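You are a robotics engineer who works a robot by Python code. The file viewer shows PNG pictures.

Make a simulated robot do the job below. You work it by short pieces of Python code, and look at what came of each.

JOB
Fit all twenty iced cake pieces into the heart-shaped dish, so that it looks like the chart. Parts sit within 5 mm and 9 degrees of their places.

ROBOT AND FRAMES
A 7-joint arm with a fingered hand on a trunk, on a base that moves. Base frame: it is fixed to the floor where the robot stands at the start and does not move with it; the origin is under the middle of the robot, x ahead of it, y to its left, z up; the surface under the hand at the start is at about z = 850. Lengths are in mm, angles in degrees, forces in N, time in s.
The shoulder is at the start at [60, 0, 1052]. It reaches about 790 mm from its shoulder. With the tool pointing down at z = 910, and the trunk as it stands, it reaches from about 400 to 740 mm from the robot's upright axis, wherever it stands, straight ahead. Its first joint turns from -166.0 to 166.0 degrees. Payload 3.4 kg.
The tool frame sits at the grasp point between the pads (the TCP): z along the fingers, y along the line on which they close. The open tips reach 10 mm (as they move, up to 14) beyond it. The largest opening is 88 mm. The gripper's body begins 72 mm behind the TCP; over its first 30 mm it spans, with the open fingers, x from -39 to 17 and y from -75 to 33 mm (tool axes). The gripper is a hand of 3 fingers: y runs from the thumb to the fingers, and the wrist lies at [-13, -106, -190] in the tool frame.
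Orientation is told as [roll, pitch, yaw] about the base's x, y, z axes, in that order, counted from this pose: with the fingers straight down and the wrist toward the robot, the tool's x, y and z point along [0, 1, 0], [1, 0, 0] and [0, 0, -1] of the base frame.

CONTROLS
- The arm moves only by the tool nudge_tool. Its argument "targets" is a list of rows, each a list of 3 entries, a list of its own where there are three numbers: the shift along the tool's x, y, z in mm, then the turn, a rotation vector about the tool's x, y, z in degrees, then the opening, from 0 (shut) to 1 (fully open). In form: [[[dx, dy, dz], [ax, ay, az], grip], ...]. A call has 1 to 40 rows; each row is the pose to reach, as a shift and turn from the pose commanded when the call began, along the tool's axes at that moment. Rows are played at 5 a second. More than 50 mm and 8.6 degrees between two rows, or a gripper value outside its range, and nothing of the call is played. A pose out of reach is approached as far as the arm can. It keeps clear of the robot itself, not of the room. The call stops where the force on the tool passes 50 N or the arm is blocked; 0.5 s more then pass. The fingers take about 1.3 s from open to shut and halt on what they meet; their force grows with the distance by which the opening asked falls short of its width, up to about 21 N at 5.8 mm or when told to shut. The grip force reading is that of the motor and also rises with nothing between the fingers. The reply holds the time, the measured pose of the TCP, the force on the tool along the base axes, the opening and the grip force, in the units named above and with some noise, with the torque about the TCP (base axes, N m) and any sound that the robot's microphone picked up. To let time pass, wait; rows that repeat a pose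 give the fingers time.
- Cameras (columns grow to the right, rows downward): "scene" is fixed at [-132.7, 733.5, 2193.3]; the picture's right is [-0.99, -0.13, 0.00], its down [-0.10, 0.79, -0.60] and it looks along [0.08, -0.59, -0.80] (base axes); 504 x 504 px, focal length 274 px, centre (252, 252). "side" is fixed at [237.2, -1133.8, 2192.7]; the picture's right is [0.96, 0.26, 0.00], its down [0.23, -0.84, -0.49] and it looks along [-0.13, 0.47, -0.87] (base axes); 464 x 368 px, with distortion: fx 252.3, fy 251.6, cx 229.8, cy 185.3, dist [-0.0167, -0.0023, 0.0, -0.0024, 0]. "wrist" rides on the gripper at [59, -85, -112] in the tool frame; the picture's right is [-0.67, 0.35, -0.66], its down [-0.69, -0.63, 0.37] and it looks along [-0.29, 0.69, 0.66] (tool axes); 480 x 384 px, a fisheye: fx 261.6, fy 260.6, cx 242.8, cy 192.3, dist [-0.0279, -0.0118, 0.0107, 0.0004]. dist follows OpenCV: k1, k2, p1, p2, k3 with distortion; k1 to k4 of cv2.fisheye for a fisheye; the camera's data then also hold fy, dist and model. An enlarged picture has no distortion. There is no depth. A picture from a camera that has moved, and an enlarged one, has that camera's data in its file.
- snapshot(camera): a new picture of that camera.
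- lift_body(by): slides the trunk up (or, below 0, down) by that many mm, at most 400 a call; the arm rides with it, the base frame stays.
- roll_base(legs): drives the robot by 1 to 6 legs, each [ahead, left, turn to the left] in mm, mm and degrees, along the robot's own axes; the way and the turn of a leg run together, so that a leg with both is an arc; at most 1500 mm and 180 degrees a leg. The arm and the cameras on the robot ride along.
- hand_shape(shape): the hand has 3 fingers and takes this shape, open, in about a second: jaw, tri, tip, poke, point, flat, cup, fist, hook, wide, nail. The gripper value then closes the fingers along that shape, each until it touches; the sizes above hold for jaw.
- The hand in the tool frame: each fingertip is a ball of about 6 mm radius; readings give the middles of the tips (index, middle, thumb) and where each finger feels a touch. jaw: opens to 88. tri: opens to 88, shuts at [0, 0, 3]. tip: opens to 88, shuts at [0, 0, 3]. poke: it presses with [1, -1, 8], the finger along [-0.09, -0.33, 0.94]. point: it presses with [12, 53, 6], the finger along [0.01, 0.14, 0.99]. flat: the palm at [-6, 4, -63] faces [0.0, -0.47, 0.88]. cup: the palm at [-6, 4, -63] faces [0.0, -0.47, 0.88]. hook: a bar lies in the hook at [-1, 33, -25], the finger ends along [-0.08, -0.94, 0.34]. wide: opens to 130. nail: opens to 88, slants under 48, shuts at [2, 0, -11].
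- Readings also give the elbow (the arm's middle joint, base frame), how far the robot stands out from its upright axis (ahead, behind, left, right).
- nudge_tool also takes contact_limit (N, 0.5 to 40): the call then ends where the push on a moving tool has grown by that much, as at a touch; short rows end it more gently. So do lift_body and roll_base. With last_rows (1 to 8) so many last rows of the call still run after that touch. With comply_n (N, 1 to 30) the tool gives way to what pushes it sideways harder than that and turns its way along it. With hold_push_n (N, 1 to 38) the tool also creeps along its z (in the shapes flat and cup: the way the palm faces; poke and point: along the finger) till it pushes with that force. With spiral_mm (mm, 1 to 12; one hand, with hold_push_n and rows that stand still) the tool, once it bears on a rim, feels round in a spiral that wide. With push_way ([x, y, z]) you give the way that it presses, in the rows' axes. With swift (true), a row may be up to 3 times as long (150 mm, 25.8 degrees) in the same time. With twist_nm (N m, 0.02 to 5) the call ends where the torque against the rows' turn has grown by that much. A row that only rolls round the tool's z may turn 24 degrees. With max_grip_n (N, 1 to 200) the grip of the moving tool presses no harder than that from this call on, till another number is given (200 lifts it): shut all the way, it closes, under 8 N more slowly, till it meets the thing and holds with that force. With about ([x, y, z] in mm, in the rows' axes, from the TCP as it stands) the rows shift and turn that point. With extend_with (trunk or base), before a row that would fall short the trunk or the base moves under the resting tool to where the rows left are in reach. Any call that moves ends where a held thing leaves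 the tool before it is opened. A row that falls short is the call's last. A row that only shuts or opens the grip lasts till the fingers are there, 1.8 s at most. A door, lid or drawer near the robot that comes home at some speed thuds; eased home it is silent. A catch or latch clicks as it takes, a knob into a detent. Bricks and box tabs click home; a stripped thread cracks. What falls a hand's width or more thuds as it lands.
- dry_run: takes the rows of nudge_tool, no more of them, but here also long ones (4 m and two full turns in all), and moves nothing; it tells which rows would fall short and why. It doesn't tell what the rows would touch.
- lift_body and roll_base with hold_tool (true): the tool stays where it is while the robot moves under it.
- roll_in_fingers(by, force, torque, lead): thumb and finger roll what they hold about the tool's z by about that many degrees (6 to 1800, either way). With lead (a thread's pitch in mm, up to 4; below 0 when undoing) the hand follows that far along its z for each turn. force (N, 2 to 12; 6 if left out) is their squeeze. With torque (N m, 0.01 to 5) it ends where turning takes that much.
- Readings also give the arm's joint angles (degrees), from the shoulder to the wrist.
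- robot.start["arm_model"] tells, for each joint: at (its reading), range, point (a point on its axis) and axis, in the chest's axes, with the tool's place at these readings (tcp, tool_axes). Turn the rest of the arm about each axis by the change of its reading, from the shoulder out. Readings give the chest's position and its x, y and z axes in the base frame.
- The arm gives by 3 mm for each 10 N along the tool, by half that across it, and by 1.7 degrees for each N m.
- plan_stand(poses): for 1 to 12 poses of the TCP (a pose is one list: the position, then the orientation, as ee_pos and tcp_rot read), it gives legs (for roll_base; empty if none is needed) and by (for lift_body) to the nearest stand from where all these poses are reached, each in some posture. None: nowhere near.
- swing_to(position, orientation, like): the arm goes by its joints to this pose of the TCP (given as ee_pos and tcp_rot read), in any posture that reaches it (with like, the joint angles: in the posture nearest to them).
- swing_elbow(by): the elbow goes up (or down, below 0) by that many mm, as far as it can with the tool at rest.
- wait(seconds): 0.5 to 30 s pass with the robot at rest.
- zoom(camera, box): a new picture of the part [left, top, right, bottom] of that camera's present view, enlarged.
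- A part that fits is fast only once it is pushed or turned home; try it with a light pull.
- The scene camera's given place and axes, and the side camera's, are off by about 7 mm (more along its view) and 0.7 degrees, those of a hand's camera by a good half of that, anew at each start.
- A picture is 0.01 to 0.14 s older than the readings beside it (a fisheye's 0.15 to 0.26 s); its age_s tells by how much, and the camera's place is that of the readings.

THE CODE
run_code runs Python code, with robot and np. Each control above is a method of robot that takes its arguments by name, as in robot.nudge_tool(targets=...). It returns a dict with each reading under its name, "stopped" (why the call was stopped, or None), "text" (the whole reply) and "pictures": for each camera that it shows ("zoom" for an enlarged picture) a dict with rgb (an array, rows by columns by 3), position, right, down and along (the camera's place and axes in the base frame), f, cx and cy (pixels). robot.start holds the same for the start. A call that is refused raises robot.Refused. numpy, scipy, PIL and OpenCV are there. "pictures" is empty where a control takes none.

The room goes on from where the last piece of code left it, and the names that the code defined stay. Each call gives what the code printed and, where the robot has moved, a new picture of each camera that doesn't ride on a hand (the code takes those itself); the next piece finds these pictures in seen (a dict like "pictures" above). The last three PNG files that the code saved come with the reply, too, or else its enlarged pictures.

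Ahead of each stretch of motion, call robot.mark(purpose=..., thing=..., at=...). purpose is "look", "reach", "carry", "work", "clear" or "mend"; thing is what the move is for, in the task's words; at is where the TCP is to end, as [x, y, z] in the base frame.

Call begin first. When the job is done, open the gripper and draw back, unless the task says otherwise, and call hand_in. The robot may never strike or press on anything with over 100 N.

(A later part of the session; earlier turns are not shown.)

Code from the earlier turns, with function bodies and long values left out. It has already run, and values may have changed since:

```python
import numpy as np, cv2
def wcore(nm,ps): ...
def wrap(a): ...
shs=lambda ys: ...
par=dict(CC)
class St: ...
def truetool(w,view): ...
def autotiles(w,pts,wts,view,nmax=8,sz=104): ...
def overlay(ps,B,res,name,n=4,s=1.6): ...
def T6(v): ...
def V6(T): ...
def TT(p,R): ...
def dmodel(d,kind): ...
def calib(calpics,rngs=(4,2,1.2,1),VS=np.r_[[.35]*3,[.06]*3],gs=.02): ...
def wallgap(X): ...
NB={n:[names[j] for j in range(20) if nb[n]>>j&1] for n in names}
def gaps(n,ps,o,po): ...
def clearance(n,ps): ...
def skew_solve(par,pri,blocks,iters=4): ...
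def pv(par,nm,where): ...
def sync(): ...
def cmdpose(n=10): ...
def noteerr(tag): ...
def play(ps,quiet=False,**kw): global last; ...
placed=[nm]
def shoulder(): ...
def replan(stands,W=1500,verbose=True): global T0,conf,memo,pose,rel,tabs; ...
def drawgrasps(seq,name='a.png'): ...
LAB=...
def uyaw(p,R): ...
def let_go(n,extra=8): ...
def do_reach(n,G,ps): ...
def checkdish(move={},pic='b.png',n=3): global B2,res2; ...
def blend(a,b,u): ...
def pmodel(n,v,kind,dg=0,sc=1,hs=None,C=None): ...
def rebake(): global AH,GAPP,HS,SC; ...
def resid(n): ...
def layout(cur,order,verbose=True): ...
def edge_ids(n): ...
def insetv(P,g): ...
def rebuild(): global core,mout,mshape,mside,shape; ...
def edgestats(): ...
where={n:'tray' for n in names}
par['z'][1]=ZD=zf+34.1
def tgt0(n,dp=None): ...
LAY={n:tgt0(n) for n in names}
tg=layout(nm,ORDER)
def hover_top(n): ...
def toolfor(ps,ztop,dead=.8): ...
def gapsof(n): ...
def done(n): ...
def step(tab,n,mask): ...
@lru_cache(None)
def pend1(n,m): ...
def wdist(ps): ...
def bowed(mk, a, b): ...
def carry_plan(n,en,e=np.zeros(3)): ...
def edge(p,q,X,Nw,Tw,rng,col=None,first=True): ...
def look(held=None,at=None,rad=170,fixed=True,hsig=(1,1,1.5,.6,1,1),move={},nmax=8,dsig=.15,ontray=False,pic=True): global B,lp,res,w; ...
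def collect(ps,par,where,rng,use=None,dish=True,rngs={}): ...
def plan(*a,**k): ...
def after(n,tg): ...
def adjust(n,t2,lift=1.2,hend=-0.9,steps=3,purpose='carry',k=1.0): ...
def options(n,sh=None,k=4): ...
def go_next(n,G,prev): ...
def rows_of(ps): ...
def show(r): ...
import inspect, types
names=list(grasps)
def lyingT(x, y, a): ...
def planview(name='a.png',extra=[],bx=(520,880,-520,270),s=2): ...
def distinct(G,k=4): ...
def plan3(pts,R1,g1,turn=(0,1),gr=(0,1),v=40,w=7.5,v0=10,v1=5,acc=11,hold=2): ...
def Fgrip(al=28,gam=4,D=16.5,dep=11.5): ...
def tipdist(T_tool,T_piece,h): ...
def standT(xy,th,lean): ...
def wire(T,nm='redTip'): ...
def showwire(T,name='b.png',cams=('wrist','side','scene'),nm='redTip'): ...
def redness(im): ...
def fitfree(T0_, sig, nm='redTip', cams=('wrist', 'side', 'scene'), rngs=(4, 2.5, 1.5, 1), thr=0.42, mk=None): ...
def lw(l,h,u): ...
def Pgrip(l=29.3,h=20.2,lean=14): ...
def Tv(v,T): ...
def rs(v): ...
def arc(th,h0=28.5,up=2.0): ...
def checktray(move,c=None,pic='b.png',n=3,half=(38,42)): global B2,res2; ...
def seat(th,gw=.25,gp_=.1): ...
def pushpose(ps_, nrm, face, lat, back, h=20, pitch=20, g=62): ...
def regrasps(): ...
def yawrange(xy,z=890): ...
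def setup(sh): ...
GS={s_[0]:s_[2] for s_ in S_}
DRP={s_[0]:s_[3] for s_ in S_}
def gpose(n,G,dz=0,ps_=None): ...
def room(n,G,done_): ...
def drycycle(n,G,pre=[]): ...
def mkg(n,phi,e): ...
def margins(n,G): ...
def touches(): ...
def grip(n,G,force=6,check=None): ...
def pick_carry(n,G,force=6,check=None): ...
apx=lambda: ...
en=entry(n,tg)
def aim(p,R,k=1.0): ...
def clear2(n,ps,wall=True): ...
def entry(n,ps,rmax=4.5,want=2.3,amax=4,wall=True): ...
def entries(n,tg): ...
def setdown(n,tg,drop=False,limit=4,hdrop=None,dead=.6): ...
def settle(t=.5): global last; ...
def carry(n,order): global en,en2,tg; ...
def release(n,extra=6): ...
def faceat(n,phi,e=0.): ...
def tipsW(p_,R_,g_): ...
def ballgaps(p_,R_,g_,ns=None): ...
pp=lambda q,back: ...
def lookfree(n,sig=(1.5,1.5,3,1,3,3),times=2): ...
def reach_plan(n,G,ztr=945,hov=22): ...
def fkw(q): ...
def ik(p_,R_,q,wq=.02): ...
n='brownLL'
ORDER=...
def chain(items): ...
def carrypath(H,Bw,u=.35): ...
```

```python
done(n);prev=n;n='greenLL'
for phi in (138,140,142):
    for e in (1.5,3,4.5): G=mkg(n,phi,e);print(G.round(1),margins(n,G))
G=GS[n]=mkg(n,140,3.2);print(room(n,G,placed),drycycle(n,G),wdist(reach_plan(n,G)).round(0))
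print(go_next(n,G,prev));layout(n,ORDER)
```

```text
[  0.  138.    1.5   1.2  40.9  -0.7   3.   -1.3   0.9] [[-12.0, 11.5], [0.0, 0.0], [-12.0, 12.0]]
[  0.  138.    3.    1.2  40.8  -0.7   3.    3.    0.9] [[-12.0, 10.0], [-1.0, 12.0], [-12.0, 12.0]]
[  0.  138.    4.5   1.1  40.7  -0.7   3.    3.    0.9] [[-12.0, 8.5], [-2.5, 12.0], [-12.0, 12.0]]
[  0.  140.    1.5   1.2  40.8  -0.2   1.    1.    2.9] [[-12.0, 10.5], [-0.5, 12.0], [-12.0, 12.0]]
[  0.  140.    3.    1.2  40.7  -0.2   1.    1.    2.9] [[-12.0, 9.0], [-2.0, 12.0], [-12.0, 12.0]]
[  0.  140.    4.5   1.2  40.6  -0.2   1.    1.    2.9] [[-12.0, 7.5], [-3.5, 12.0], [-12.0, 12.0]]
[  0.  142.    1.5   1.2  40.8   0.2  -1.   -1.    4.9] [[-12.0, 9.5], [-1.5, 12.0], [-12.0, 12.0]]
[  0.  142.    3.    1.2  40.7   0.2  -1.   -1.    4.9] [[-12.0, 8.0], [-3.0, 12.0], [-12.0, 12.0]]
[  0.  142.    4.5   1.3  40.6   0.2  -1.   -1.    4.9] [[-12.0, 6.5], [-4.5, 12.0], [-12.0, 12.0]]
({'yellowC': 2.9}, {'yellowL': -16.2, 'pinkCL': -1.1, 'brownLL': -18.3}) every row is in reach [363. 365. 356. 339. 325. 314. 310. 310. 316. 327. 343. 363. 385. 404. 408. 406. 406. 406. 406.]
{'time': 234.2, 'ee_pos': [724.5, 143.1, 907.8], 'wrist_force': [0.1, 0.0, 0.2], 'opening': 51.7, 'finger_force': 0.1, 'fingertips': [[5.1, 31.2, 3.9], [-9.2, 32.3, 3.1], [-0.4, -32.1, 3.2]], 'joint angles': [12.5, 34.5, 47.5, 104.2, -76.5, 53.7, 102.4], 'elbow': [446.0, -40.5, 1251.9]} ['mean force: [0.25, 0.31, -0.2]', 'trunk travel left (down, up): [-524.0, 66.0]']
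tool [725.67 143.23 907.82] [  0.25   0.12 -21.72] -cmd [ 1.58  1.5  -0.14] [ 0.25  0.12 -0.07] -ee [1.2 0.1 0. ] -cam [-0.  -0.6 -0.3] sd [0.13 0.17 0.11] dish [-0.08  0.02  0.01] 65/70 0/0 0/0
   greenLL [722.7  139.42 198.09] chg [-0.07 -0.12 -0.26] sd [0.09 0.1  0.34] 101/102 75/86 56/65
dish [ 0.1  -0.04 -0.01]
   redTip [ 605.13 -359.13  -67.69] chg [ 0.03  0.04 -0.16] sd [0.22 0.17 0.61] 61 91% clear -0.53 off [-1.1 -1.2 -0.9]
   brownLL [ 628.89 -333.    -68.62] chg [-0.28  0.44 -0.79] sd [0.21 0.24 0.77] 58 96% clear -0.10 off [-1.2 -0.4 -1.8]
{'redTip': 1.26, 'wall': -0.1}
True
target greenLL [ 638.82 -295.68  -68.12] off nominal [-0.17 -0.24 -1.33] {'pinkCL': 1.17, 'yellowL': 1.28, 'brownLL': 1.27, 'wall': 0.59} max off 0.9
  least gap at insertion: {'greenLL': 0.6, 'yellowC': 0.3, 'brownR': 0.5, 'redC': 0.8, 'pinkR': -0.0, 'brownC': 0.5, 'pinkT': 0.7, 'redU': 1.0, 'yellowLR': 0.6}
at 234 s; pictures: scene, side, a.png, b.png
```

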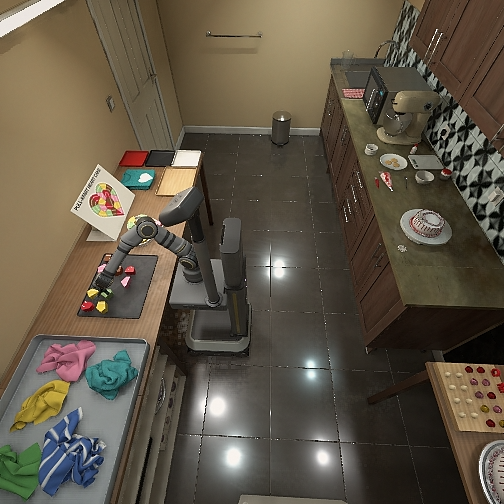

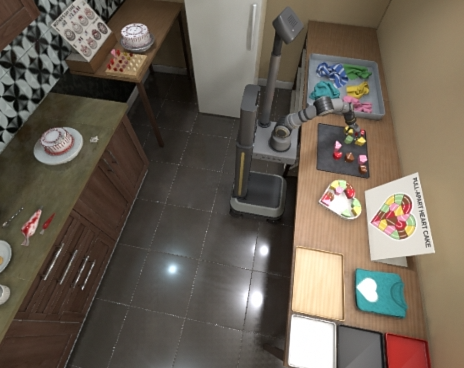

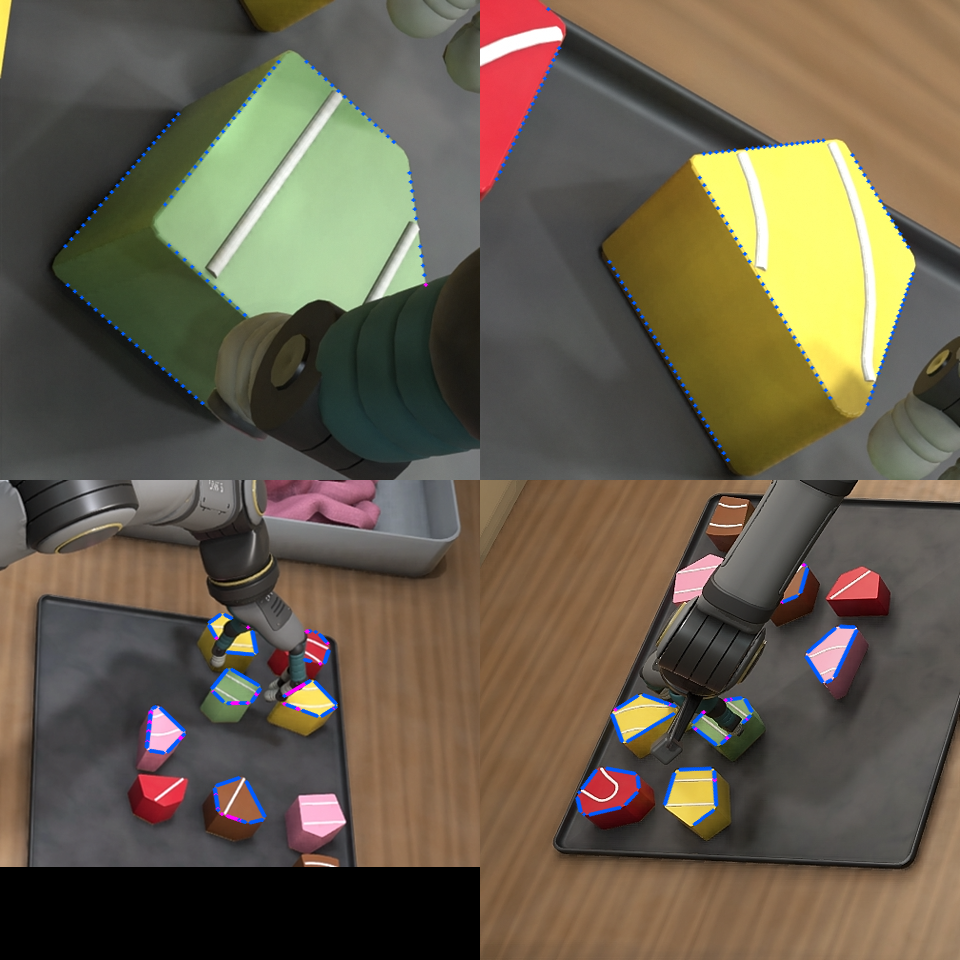

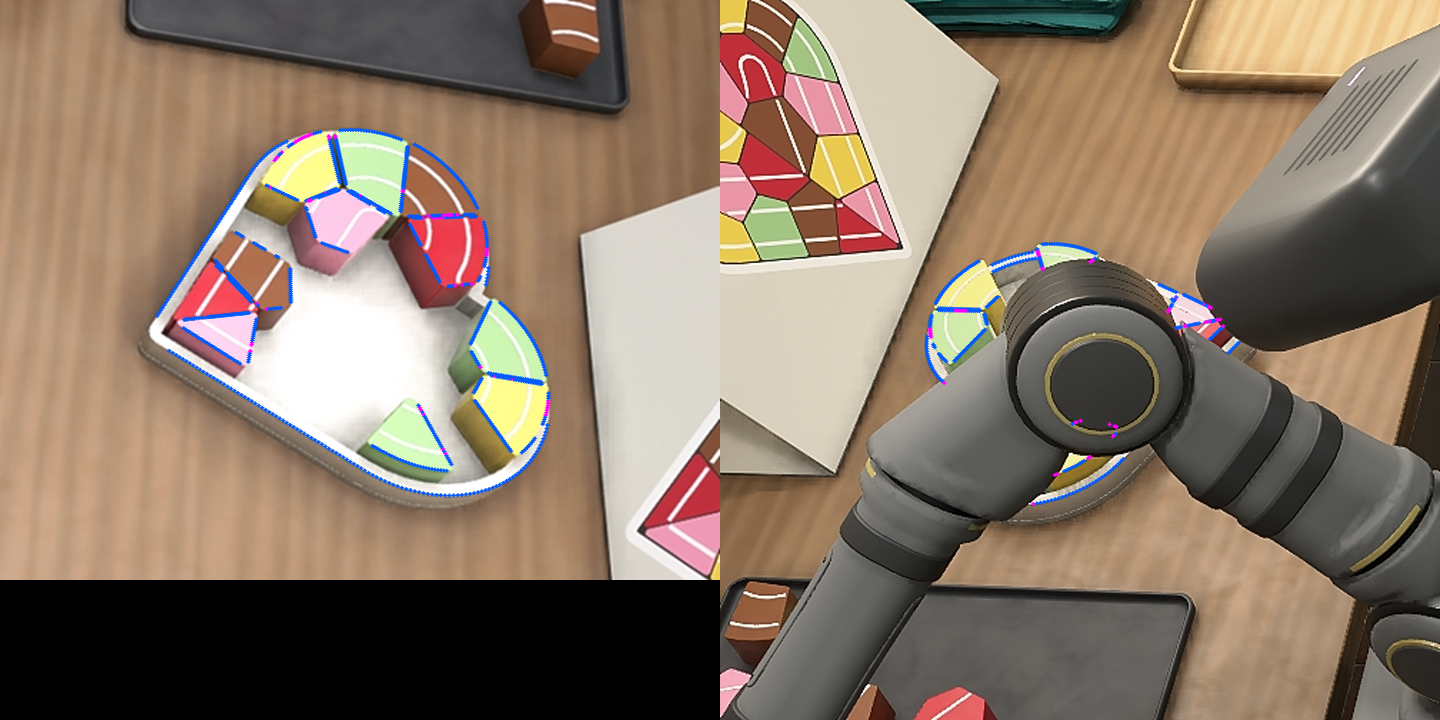

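```python
HOV=4
def hover_top(n):
    near=[o for o in placed if gaps(n,LAY[n],o,par[o]).min()<12]
    return (ZD+1.5 if near else par['dish'][5])+34+HOV
HOV=9
print(pick_carry(n,G))
```

```text
{'time': 237.2, 'ee_pos': [722.8, 141.3, 887.9], 'wrist_force': [0.3, 0.1, 0.0], 'opening': 36.4, 'finger_force': 6.0, 'fingertips': [[5.2, 23.1, 3.5], [-9.4, 24.1, 2.8], [0.3, -25.2, 2.5]], 'joint angles': [11.0, 36.6, 45.2, 105.2, -79.7, 52.3, 105.9], 'elbow': [451.4, -33.2, 1246.8]} ['mean force: [0.14, 0.02, 0.15]', 'touch: [[4.8, 19.4, 2.7], [-9.4, 20.9, 2.9], [0.2, -20.4, 1.7]]', 'trunk travel left (down, up): [-524.0, 66.0]']
tool [724.95 141.48 886.91] [  0.24   0.13 -21.69] -cmd [0.9  0.9  0.51] [0.39 0.2  0.18] -ee [ 2.1  0.2 -1. ] -cam [-0.4 -1.7  0.5] sd [0.16 0.16 0.1 ] dish [0. 0. 0.] 0/0 0/0 0/0
   greenLL [722.48 139.24 198.33 889.     0.4   -0.1 ] chg [-0.21 -0.17  0.24  0.14  0.4  -0.1 ] sd [0.13 0.12 0.36 0.14 0.25 0.28] 94/97 59/82 31/44
  err [0.9  0.9  0.51] in hand [-3.  -1.5 -2.1] planned [-3.2 -1.2 -2.9] turn -0.0
target greenLL [ 638.82 -295.68  -68.12] off nominal [-0.17 -0.24 -1.33] {'pinkCL': 1.17, 'yellowL': 1.28, 'brownLL': 1.27, 'wall': 0.59} max off 0.9
  least gap at insertion: {'greenLL': 0.6, 'yellowC': 0.3, 'brownR': 0.5, 'redC': 0.8, 'pinkR': -0.0, 'brownC': 0.5, 'pinkT': 0.7, 'redU': 1.0, 'yellowLR': 0.6}
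  entry [ 0.25 -0.36 -0.36] clear 1.15 then [ 0.25 -0.36 -0.36] clear 1.15
{'time': 242.0, 'ee_pos': [635.6, -292.1, 932.9], 'wrist_force': [-0.9, 0.2, 0.0], 'opening': 36.0, 'finger_force': 5.5, 'fingertips': [[5.2, 23.1, 3.5], [-9.4, 24.1, 2.8], [0.5, -26.3, 2.7]], 'joint angles': [92.2, 78.9, 89.7, 74.0, -42.4, 89.0, -83.9], 'elbow': [321.0, -292.3, 1105.0]} ['mean force: [-0.03, 0.19, -0.52]', 'touch: [[6.1, 19.4, 2.9], [-8.8, 19.5, 2.9], [0.2, -20.8, 3.0]]', 'trunk travel left (down, up): [-524.0, 66.0]']
tool [ 637.48 -293.86  933.23] [ 0.2   0.05 71.37] -cmd [ 2.06 -0.97  0.36] [ 0.2   0.05 -0.14] -ee [ 1.9 -1.8  0.3] -cam [ 0.5 -0.8  0.2] sd [0.2  0.21 0.12] dish [-0.03 -0.08  0.01] 152/152 152/154 185/186
  held greenLL [ 639.88 -296.58  -69.2   934.7     0.33    0.46] slip [ 0.04 -0.38 -0.59 -0.61  0.19  0.13] sd [0.13 0.12 0.3  0.18 0.31 0.24] 168/173 11/16 34/72
   pinkCL [ 680.29 -281.22  -68.46] chg [ 0.06 -0.02  0.03] sd [0.21 0.17 0.6 ] 0/0 12/12 43/59
   yellowL [ 653.6  -249.75  -66.26] chg [ 0.14 -0.09  0.45] sd [0.11 0.14 0.27] 66/73 0/0 75/89
   brownLL [ 629.17 -333.18  -68.62] chg [ 0.28 -0.18 -0.  ] sd [0.09 0.09 0.27] 140/140 59/65 29/42
  off entry [ 0.81 -0.55] -0.72 height 43.8 depth -1.5
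True
at 242 s; pictures: scene, side, a.png
```

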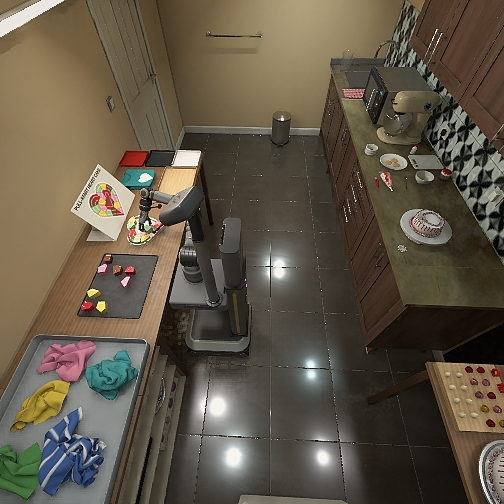

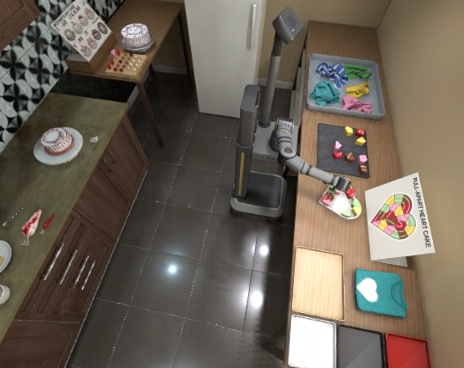

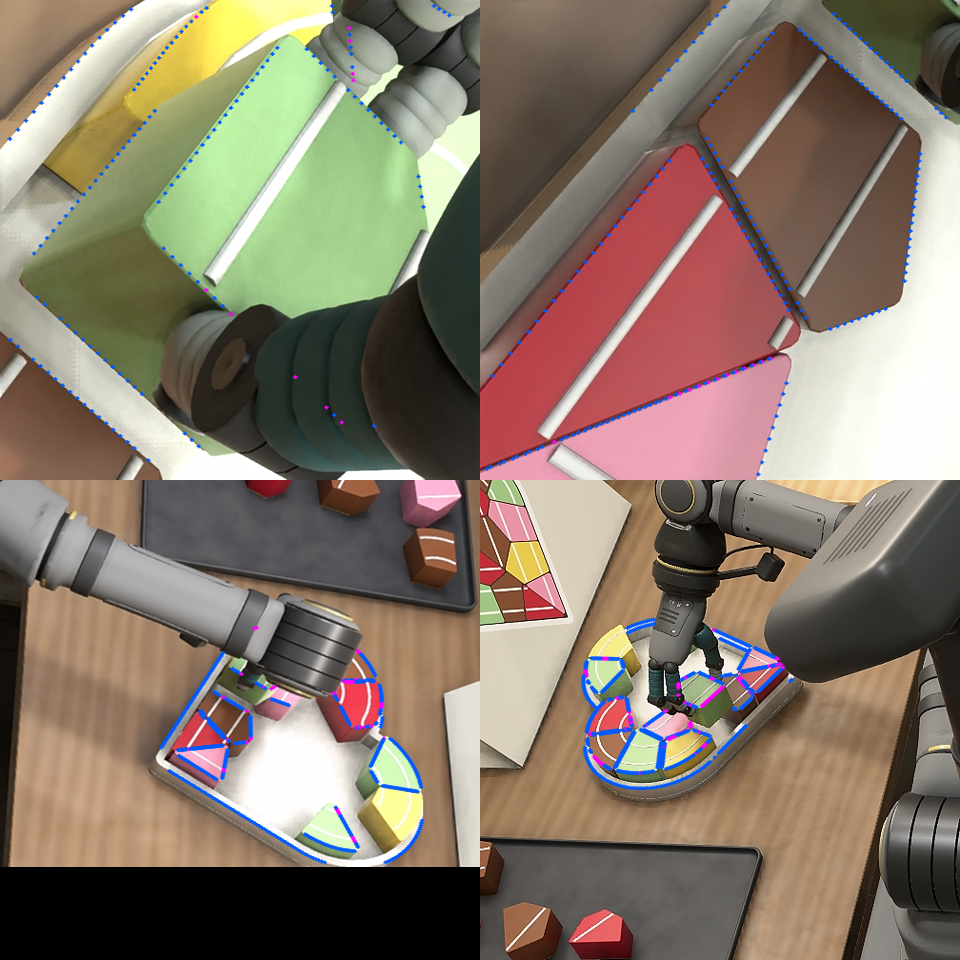

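```python
def foot(n):
    v=par[n];f=(T6(v)@np.r_[0,0,-33,1])[:2];return np.r_[f,v[2]]
def report(n,ref):
    f=foot(n);print('  foot off',(f[:2]-ref[:2]).round(2),wrap(f[2]-ref[2]).round(2),'height',round(par[n][3]-ZD,1),'tilt',par[n][4:].round(1),'foot gaps',{**{o:round(float(gaps(n,f,o,par[o]).min()),2) for o in NB[n] if o in placed},'wall':round(float(wallgap(wcore(n,f)).min()-2),2)})
def align(n,h1=36.3,dead=.4):
    global tg,en,en2
    tg=layout(n,ORDER,False);en,en2=entries(n,tg)
    h0=par[n][3]-ZD;now=par[n][:3].copy();now[2]=tg[2]+wrap(now[2]-tg[2])
    seq=[(now+.8*(en-now),h0-.25*(h0-h1)),(en,h0-.6*(h0-h1)),(en,h0-.9*(h0-h1))]+[(en,h1)]*4
    ps=[aim(*toolfor(a,ZD+b,dead))+(0.0,) for a,b in seq]
    robot.mark(purpose='carry',thing=LAB[n],at=toolfor(tg,ZD+(11 if DRP[n] else 0))[0].round().tolist())
    r=play(ps,contact_limit=4,quiet=True)
    if r['stopped']: show(r)
    look(n,hsig=(.5,.5,1,.5,1,1),move={o:(.25,.25,.5) for o in NB[n] if o in placed});noteerr('align');report(n,en)
align(n)
```

```text
target greenLL [ 638.78 -295.73  -68.  ] off nominal [-0.17 -0.21 -1.22] {'pinkCL': 1.25, 'yellowL': 1.18, 'brownLL': 1.23, 'wall': 0.62} max off 1.0
  entry [ 0.3  -0.32 -0.44] clear 1.19 then [ 0.3  -0.32 -0.44] clear 1.19
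tool [ 636.08 -292.36  924.62] [ 0.19 -0.05 72.23] -cmd [ 1.11  0.02 -0.53] [ 0.28 -0.12  0.01] -ee [ 0.6 -0.1 -0.6] -cam [-0.4 -1.5  0.1] sd [0.2  0.21 0.13] dish [-0.   -0.    0.01] 142/142 148/150 179/181
  held greenLL [ 638.54 -295.19  -68.09  926.19    0.64    1.95] slip [ 0.02 -0.14  0.25  0.1   0.23  1.51] sd [0.12 0.11 0.29 0.16 0.29 0.23] 174/180 14/16 53/67
   pinkCL [ 680.3  -281.24  -68.41] chg [ 0.01 -0.02  0.05] sd [0.2  0.16 0.46] 0/0 12/12 41/49
   yellowL [ 653.58 -249.78  -66.32] chg [-0.02 -0.03 -0.05] sd [0.12 0.14 0.31] 31/45 0/0 74/90
   brownLL [ 629.21 -333.16  -68.54] chg [0.04 0.02 0.07] sd [0.09 0.09 0.25] 145/145 55/65 23/37
  foot off [-1.66  1.23] 0.34 height 35.3 tilt [0.6 1.9] foot gaps {'pinkCL': 2.25, 'yellowL': 0.65, 'brownLL': 1.62, 'wall': -0.99}
at 244 s; pictures: scene, side, a.png
```

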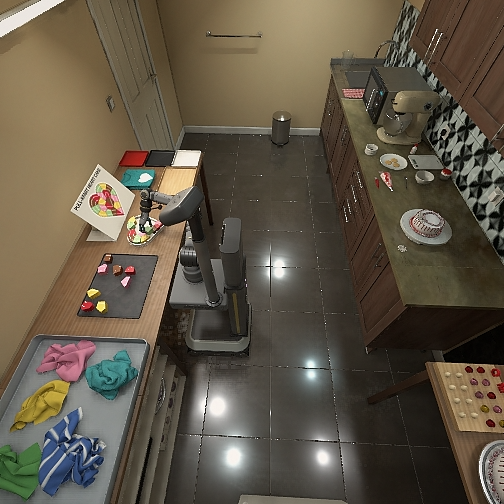

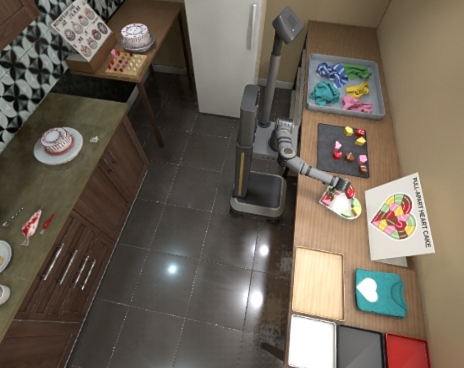

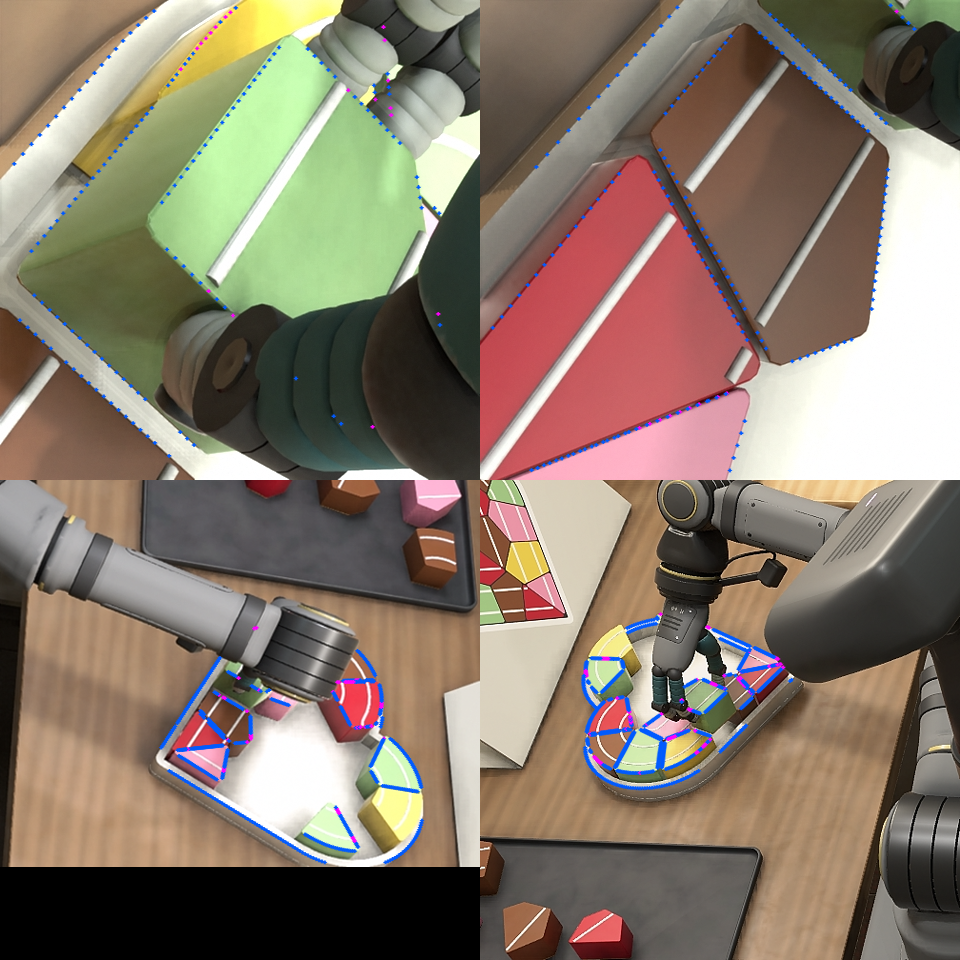

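```python
r=setdown(n,tg,drop=True,hdrop=11.8,limit=3,dead=.3);report(n,tg)
```

```text
{'time': 245.4, 'ee_pos': [634.1, -292.5, 900.3], 'wrist_force': [-0.8, 0.4, 0.0], 'opening': 35.4, 'finger_force': 5.5, 'fingertips': [[5.2, 23.1, 3.5], [-9.0, 23.6, 4.2], [0.5, -26.3, 2.7]], 'joint angles': [93.9, 81.6, 87.4, 76.9, -44.1, 85.0, -87.0], 'elbow': [313.8, -296.7, 1086.8]} ['mean force: [0.17, 0.26, -0.44]', 'touch: [[5.4, 19.2, 2.9], [-8.9, 18.8, 4.2], [-0.4, -21.7, 3.0]]', 'trunk travel left (down, up): [-524.0, 66.0]']
tool [ 635.62 -293.99  901.33] [-1.54 -0.15 72.26] -cmd [ 0.37 -1.04 -0.2 ] [ 0.18 -0.18 -0.06] -ee [ 1.5 -1.5  1. ] -cam [ 0.1 -1.6 -0.5] sd [0.17 0.19 0.14] dish [-0.04  0.03  0.02] 124/124 138/142 161/161
  held greenLL [ 638.34 -296.56  -67.74  902.57    0.94   -0.02] slip [ 0.31  0.24  0.32 -0.42  0.73 -0.29] sd [0.15 0.13 0.44 0.17 0.36 0.42] 96/105 6/6 57/69
   pinkCL [ 680.19 -281.14  -68.22] chg [-0.11  0.1   0.19] sd [0.25 0.2  0.81] 11/16 0/0 35/40
   yellowL [ 653.55 -249.76  -66.41] chg [-0.03  0.02 -0.1 ] sd [0.14 0.19 0.36] 23/32 0/0 59/86
   brownLL [ 629.2  -333.21  -68.43] chg [-0.01 -0.05  0.12] sd [0.09 0.1  0.34] 174/182 38/46 21/39
  off target [-0.44 -0.83] 0.26 height 11.7 gaps {'pinkCL': 1.88, 'yellowL': 2.19, 'brownLL': 0.31, 'wall': 0.7}
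  foot off [-0.42 -0.29] 0.26 height 11.7 tilt [ 0.9 -0. ] foot gaps {'pinkCL': 1.67, 'yellowL': 1.66, 'brownLL': 0.83, 'wall': 0.51}
at 245 s; pictures: scene, side, a.png
```

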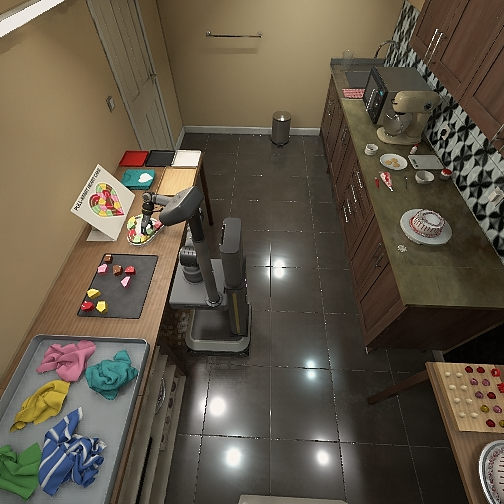

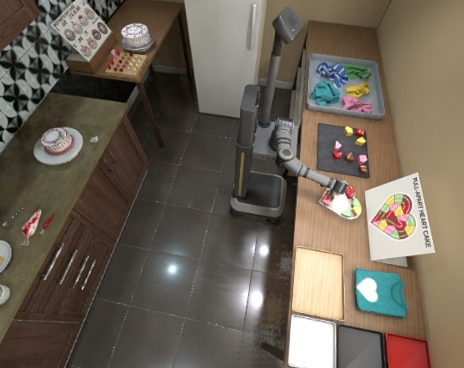

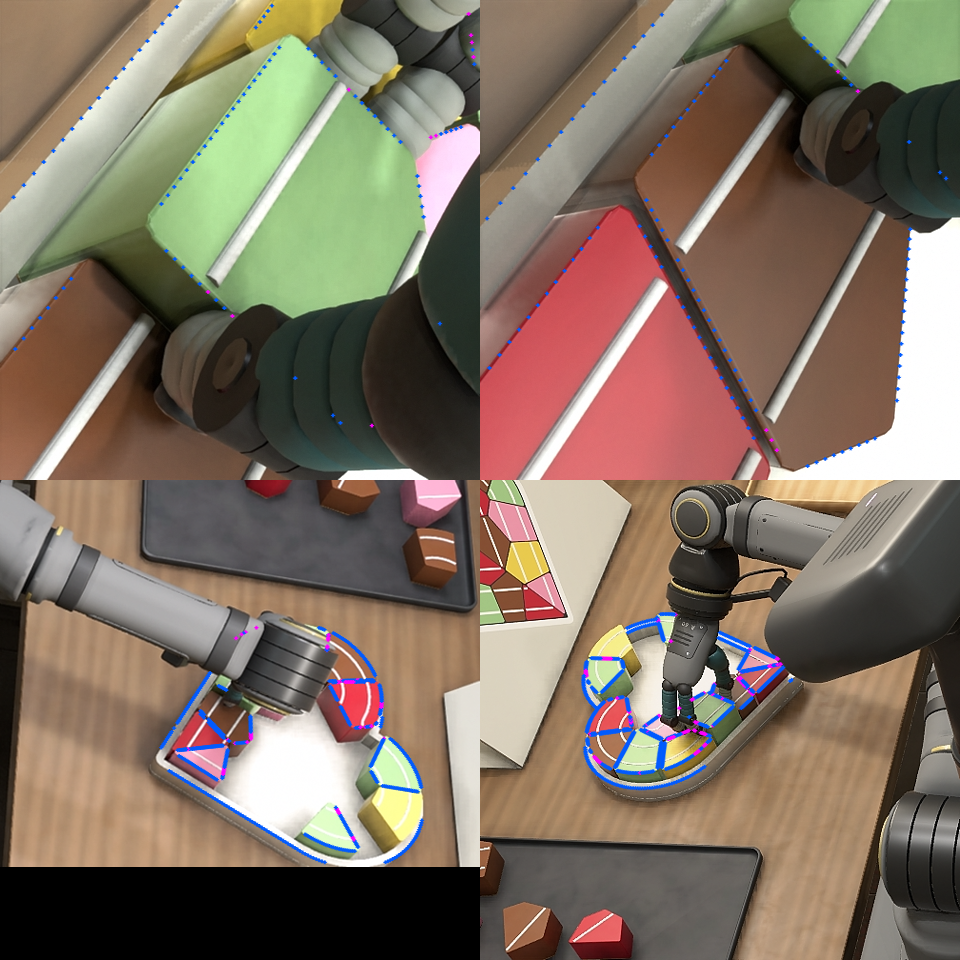

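```python
def release(n,extra=5):
    r=let_go(n,extra);show(r);v=foot(n);par[n]=np.r_[v,ZD,0,0];where[n]='free'
    look(move={n:(1.2,1.2,2.5,.5,.6,.6),**{o:(.4,.4,.8) for o in NB[n] if o in placed}},at=np.r_[v[:2],890])
    print('  landed off target',(par[n][:2]-tg[:2]).round(2),wrap(par[n][2]-tg[2]).round(2),'height',round(par[n][3]-ZD,2),'tilt',par[n][4:].round(1),gapsof(n))
release(n)
```

```text
{'time': 246.6, 'ee_pos': [634.2, -292.4, 900.6], 'wrist_force': [0.5, -0.5, 0.0], 'opening': 43.3, 'finger_force': 0.1, 'fingertips': [[5.2, 26.3, 4.1], [-9.1, 28.4, 3.6], [-0.2, -29.0, 2.9]], 'joint angles': [93.8, 81.6, 87.5, 76.9, -44.1, 85.0, -87.0], 'elbow': [313.8, -296.7, 1086.8]} ['mean force: [0.44, 0.02, -0.08]', 'trunk travel left (down, up): [-524.0, 66.0]']
tool [ 635.64 -293.98  901.29] [-1.53 -0.18 72.23] -cmd [ 0.39 -1.04 -0.24] [ 0.19 -0.21 -0.08] -ee [ 1.4 -1.6  0.7] -cam [ 0.1 -1.6 -0.7] sd [0.17 0.19 0.14] dish [ 0.01  0.   -0.  ] 112/112 156/162 160/160
   pinkCL [ 680.31 -281.23  -67.99] chg [ 0.13 -0.09  0.22] sd [0.18 0.15 0.51] 37/37 0/0 30/36
   yellowL [ 653.46 -249.8   -66.45] chg [-0.09 -0.04 -0.04] sd [0.13 0.14 0.3 ] 57/73 0/0 58/82
   greenLL [ 637.76 -295.59  -66.37  890.83    0.15    0.12] chg [-0.6   0.42  1.37 -0.04  0.15  0.12] sd [0.14 0.12 0.43 0.15 0.31 0.31] 105/107 14/19 61/78
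   brownLL [ 629.2  -333.15  -68.7 ] chg [ 0.    0.06 -0.27] sd [0.09 0.1  0.29] 110/130 44/58 38/64
  landed off target [-1.02  0.13] 1.63 height -0.04 tilt [0.2 0.1] {'pinkCL': 1.87, 'yellowL': 1.73, 'brownLL': 0.4, 'wall': -0.02}
at 247 s; pictures: scene, side, a.png
```

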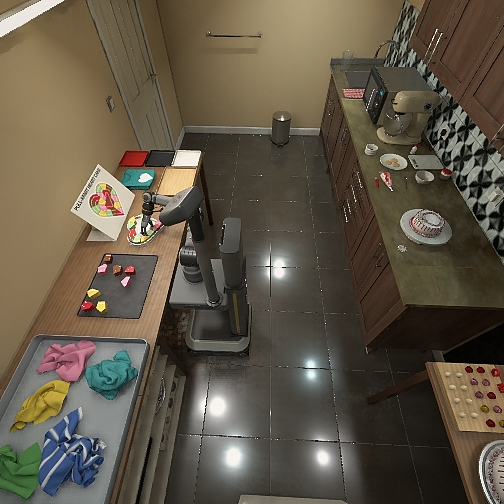

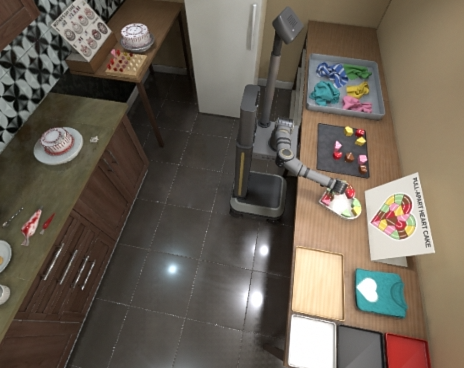

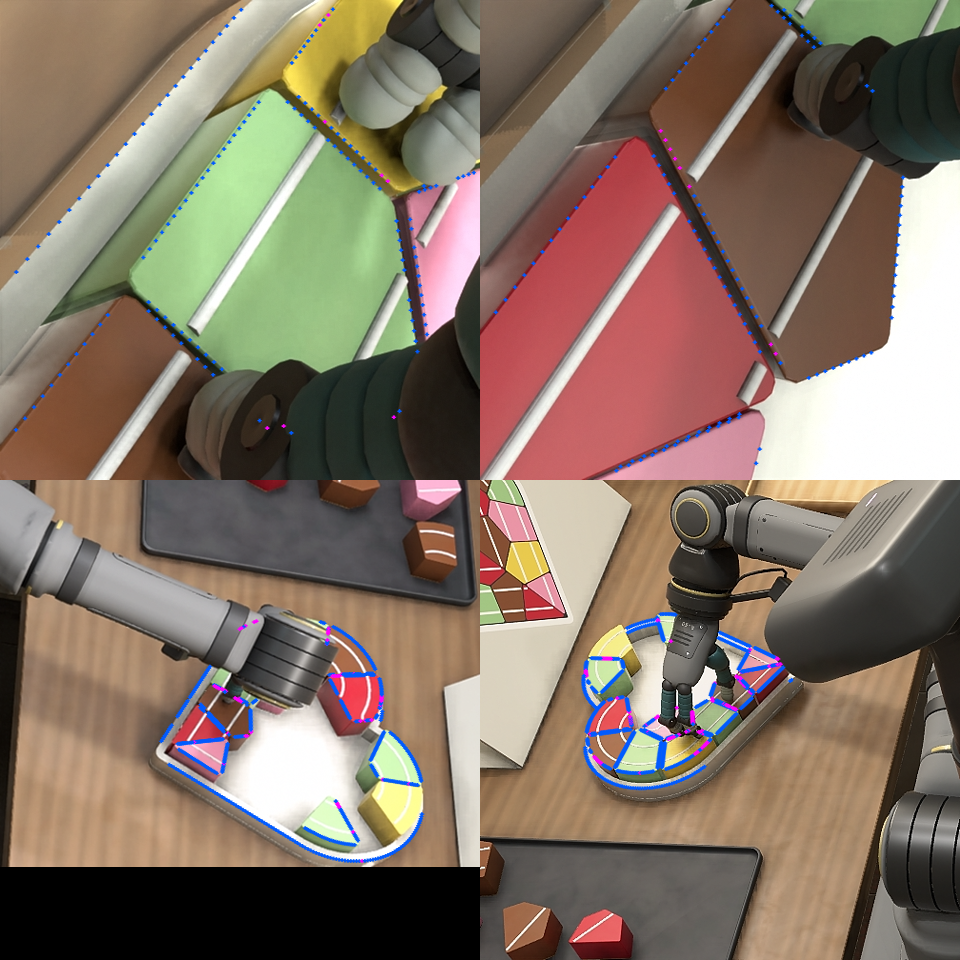

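```python
done(n);prev=None
src=inspect.getsource(regrasps).replace('max(0,am-34)','max(0,am-41)').replace('+1.5*abs(mis)','+(2.5 if strad else 1.5)*abs(mis)').replace('for n in names:','for n in [m for m in names if m not in placed]:');exec(src)
layout('yellowC',ORDER)
placed.append('yellowC');bakY=par['yellowC'].copy();par['yellowC']=LAY['yellowC'].copy()
try:
    RS={}
    for ys in (-145,-165,-185): print(ys);RS[ys]=replan([shs(ys)],400)
finally:
    placed.remove('yellowC');par['yellowC']=bakY
drawgrasps(RS[-165])
```

```text
target yellowC [ 713.85 -301.81  -68.52] off nominal [ 0.42  0.66 -1.77] {'brownTL': 0.67, 'redT': 0.88, 'greenL': 0.29, 'pinkCL': 1.62} max off 1.1
  least gap at insertion: {'yellowC': 0.3, 'brownR': 0.5, 'redC': 0.9, 'pinkR': -0.0, 'brownC': 0.7, 'pinkT': 0.8, 'redU': 1.0, 'yellowLR': 0.6}
-145
total 180
  redC      st0 drop 1 open 135 cost 20 phi 0 e 1 mid -3.2 w 39 mis 0.0 ang -0 -0 0 [408.  96. 356. -54.]
  pinkR     st0 drop 0 open 214 cost 21 phi 134 e -5 mid 1.2 w 50 mis 0.1 ang 29 -30 -1 [539. -98. 537. 111.]
  brownC    st0 drop 0 open 153 cost 8 phi 278 e 1 mid -1.3 w 53 mis -0.6 ang 2 2 3 [ 525.  119.  520. -133.]
  brownR    st0 drop 0 open 122 cost 9 phi 2 e 0 mid -0.5 w 47 mis -0.2 ang 6 -4 3 [554.  95. 459. -41.]
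  pinkT     st0 drop 1 open 106 cost 25 phi 4 e 3 mid 3.3 w 35 mis 3.4 ang 32 -31 4 [334. -32. 423. -50.]
  redU      st0 drop 1 open  28 cost 11 phi 284 e 2 mid -0.8 w 51 mis 0.0 ang -0 -0 7 [ 528.    4.  558. -126.]
  yellowLR  st0 drop 1 open  27 cost 20 phi 56 e 0 mid 1.0 w 43 mis 2.5 ang -7 -10 -7 [467. -22. 360.  31.]
-165
total 177
  pinkR     st0 drop 0 open 214 cost 21 phi 134 e -5 mid 1.2 w 50 mis 0.1 ang 29 -30 -1 [ 547. -100.  523.  110.]
  redC      st0 drop 1 open 135 cost 20 phi 0 e 1 mid -3.2 w 39 mis 0.0 ang -0 -0 0 [408.  93. 350. -57.]
  brownC    st0 drop 0 open 153 cost 8 phi 278 e 1 mid -1.3 w 53 mis -0.6 ang 2 2 3 [ 526.  116.  513. -135.]
  brownR    st0 drop 0 open 122 cost 9 phi 2 e 0 mid -0.5 w 47 mis -0.2 ang 6 -4 3 [551.  93. 450. -43.]
  yellowLR  st0 drop 1 open  27 cost 20 phi 56 e 0 mid 1.0 w 43 mis 2.5 ang -7 -10 -7 [480. -24. 347.  28.]
  pinkT     st0 drop 1 open 106 cost 25 phi 4 e 3 mid 3.3 w 35 mis 3.4 ang 32 -31 4 [344. -35. 417. -52.]
  redU      st0 drop 1 open  28 cost 11 phi 284 e 2 mid -0.8 w 51 mis 0.0 ang -0 -0 7 [ 538.    2.  551. -128.]
-185
total 178
  redC      st0 drop 1 open 135 cost 20 phi 0 e 1 mid -3.2 w 39 mis 0.0 ang -0 -0 0 [409.  90. 345. -60.]
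  pinkR     st0 drop 0 open 214 cost 21 phi 134 e -5 mid 1.2 w 50 mis 0.1 ang 29 -30 -1 [ 555. -102.  508.  108.]
  brownR    st0 drop 0 open 122 cost 9 phi 2 e 0 mid -0.5 w 47 mis -0.2 ang 6 -4 3 [549.  91. 442. -45.]
  brownC    st0 drop 0 open 153 cost 8 phi 278 e 1 mid -1.3 w 53 mis -0.6 ang 2 2 3 [ 527.  114.  507. -137.]
  yellowLR  st0 drop 1 open  27 cost 20 phi 56 e 0 mid 1.0 w 43 mis 2.5 ang -7 -10 -7 [492. -26. 333.  26.]
  pinkT     st0 drop 1 open 106 cost 25 phi 4 e 3 mid 3.3 w 35 mis 3.4 ang 32 -31 4 [356. -38. 412. -55.]
  redU      st0 drop 1 open  28 cost 11 phi 284 e 2 mid -0.8 w 51 mis 0.0 ang -0 -0 7 [ 549.   -0.  545. -130.]
at 247 s; pictures: a.png
```

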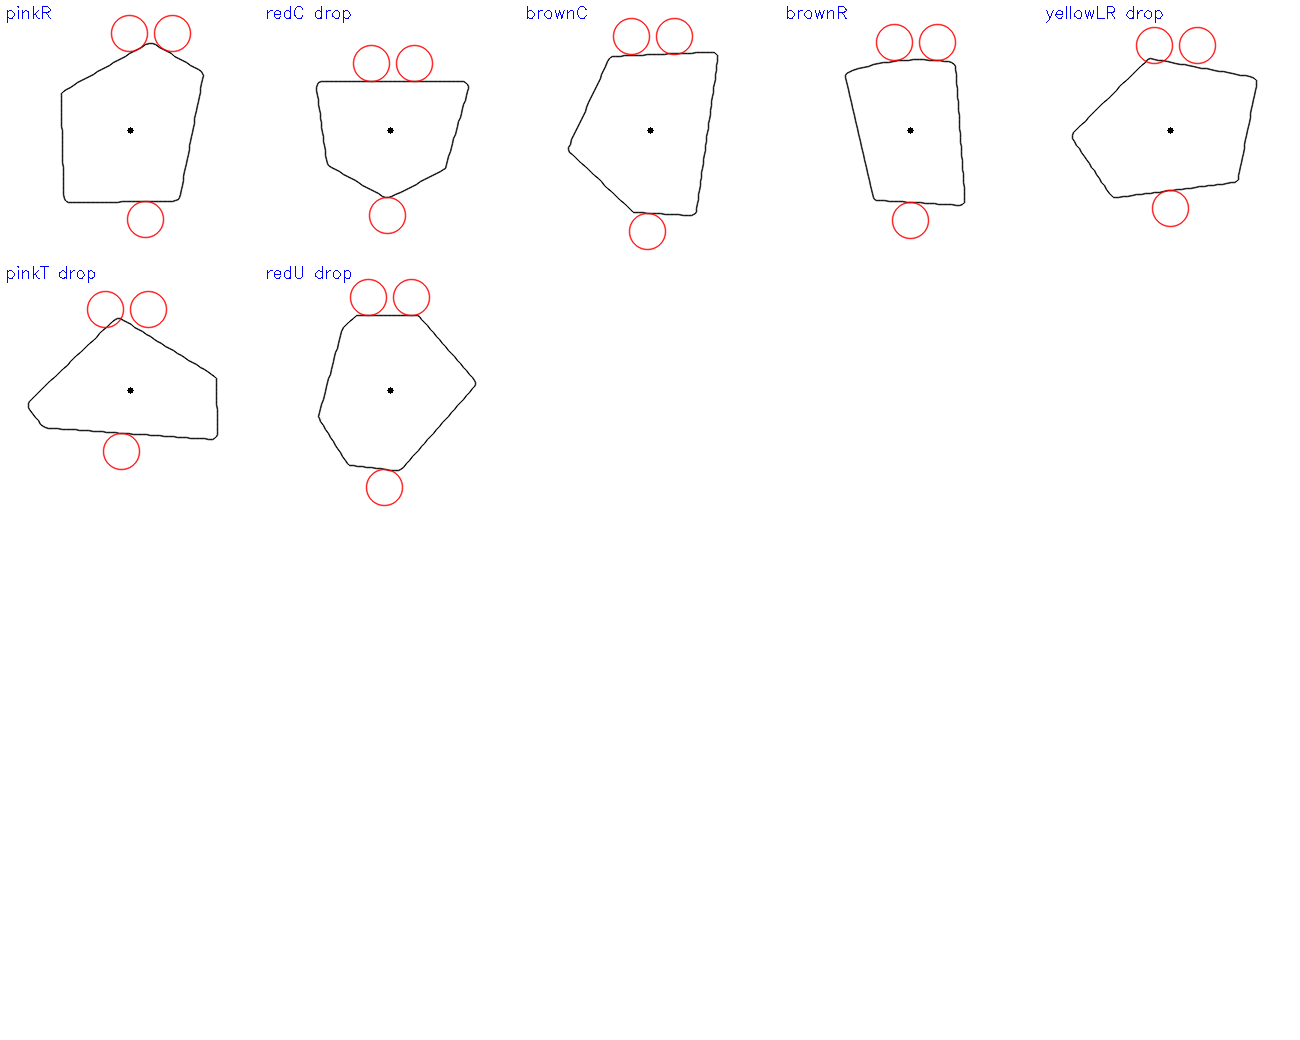

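```python
import inspect
checkdish({'greenLL':(.5,.5,1)},pic='a.png')
checktray({m:(.3,.3,.6) for m in names if m not in placed},pic='b.png',half=(48,50))
```

```text
dish [ 0.06  0.03 -0.03]
   greenLL [ 637.61 -295.55  -66.36] chg [-0.15  0.05  0.01] sd [0.21 0.17 0.62] 97 79% clear -0.29 off [-1.4 -0.1  0.4]
   yellowC [800.42 145.25  41.46] chg [-0.06  0.05 -0.01] sd [0.14 0.13 0.37] 184 97%
   redC [656.17 -18.23  98.61] chg [ 0.01  0.03 -0.04] sd [0.15 0.15 0.49] 146 85%
   yellowLR [716.99 215.21 324.2 ] chg [ 0.06  0.07 -0.12] sd [0.13 0.16 0.41] 175 99%
   brownC [731.44 -13.65 206.21] chg [-0.06  0.01  0.07] sd [0.13 0.15 0.42] 179 94%
   pinkR [814.06  -6.48 153.83] chg [ 0.03 -0.09  0.06] sd [0.13 0.15 0.41] 190 94%
   brownR [817.53 -82.25  88.6 ] chg [-0.04  0.02 -0.02] sd [0.15 0.16 0.45] 148 95%
   pinkT [650.5   57.59  -0.86] chg [ 0.03 -0.01  0.04] sd [0.12 0.16 0.35] 188 91%
   redU [794.85 221.15 113.82] chg [-0.01 -0.11  0.08] sd [0.15 0.14 0.5 ] 140 92%
at 247 s; pictures: a.png, b.png
```

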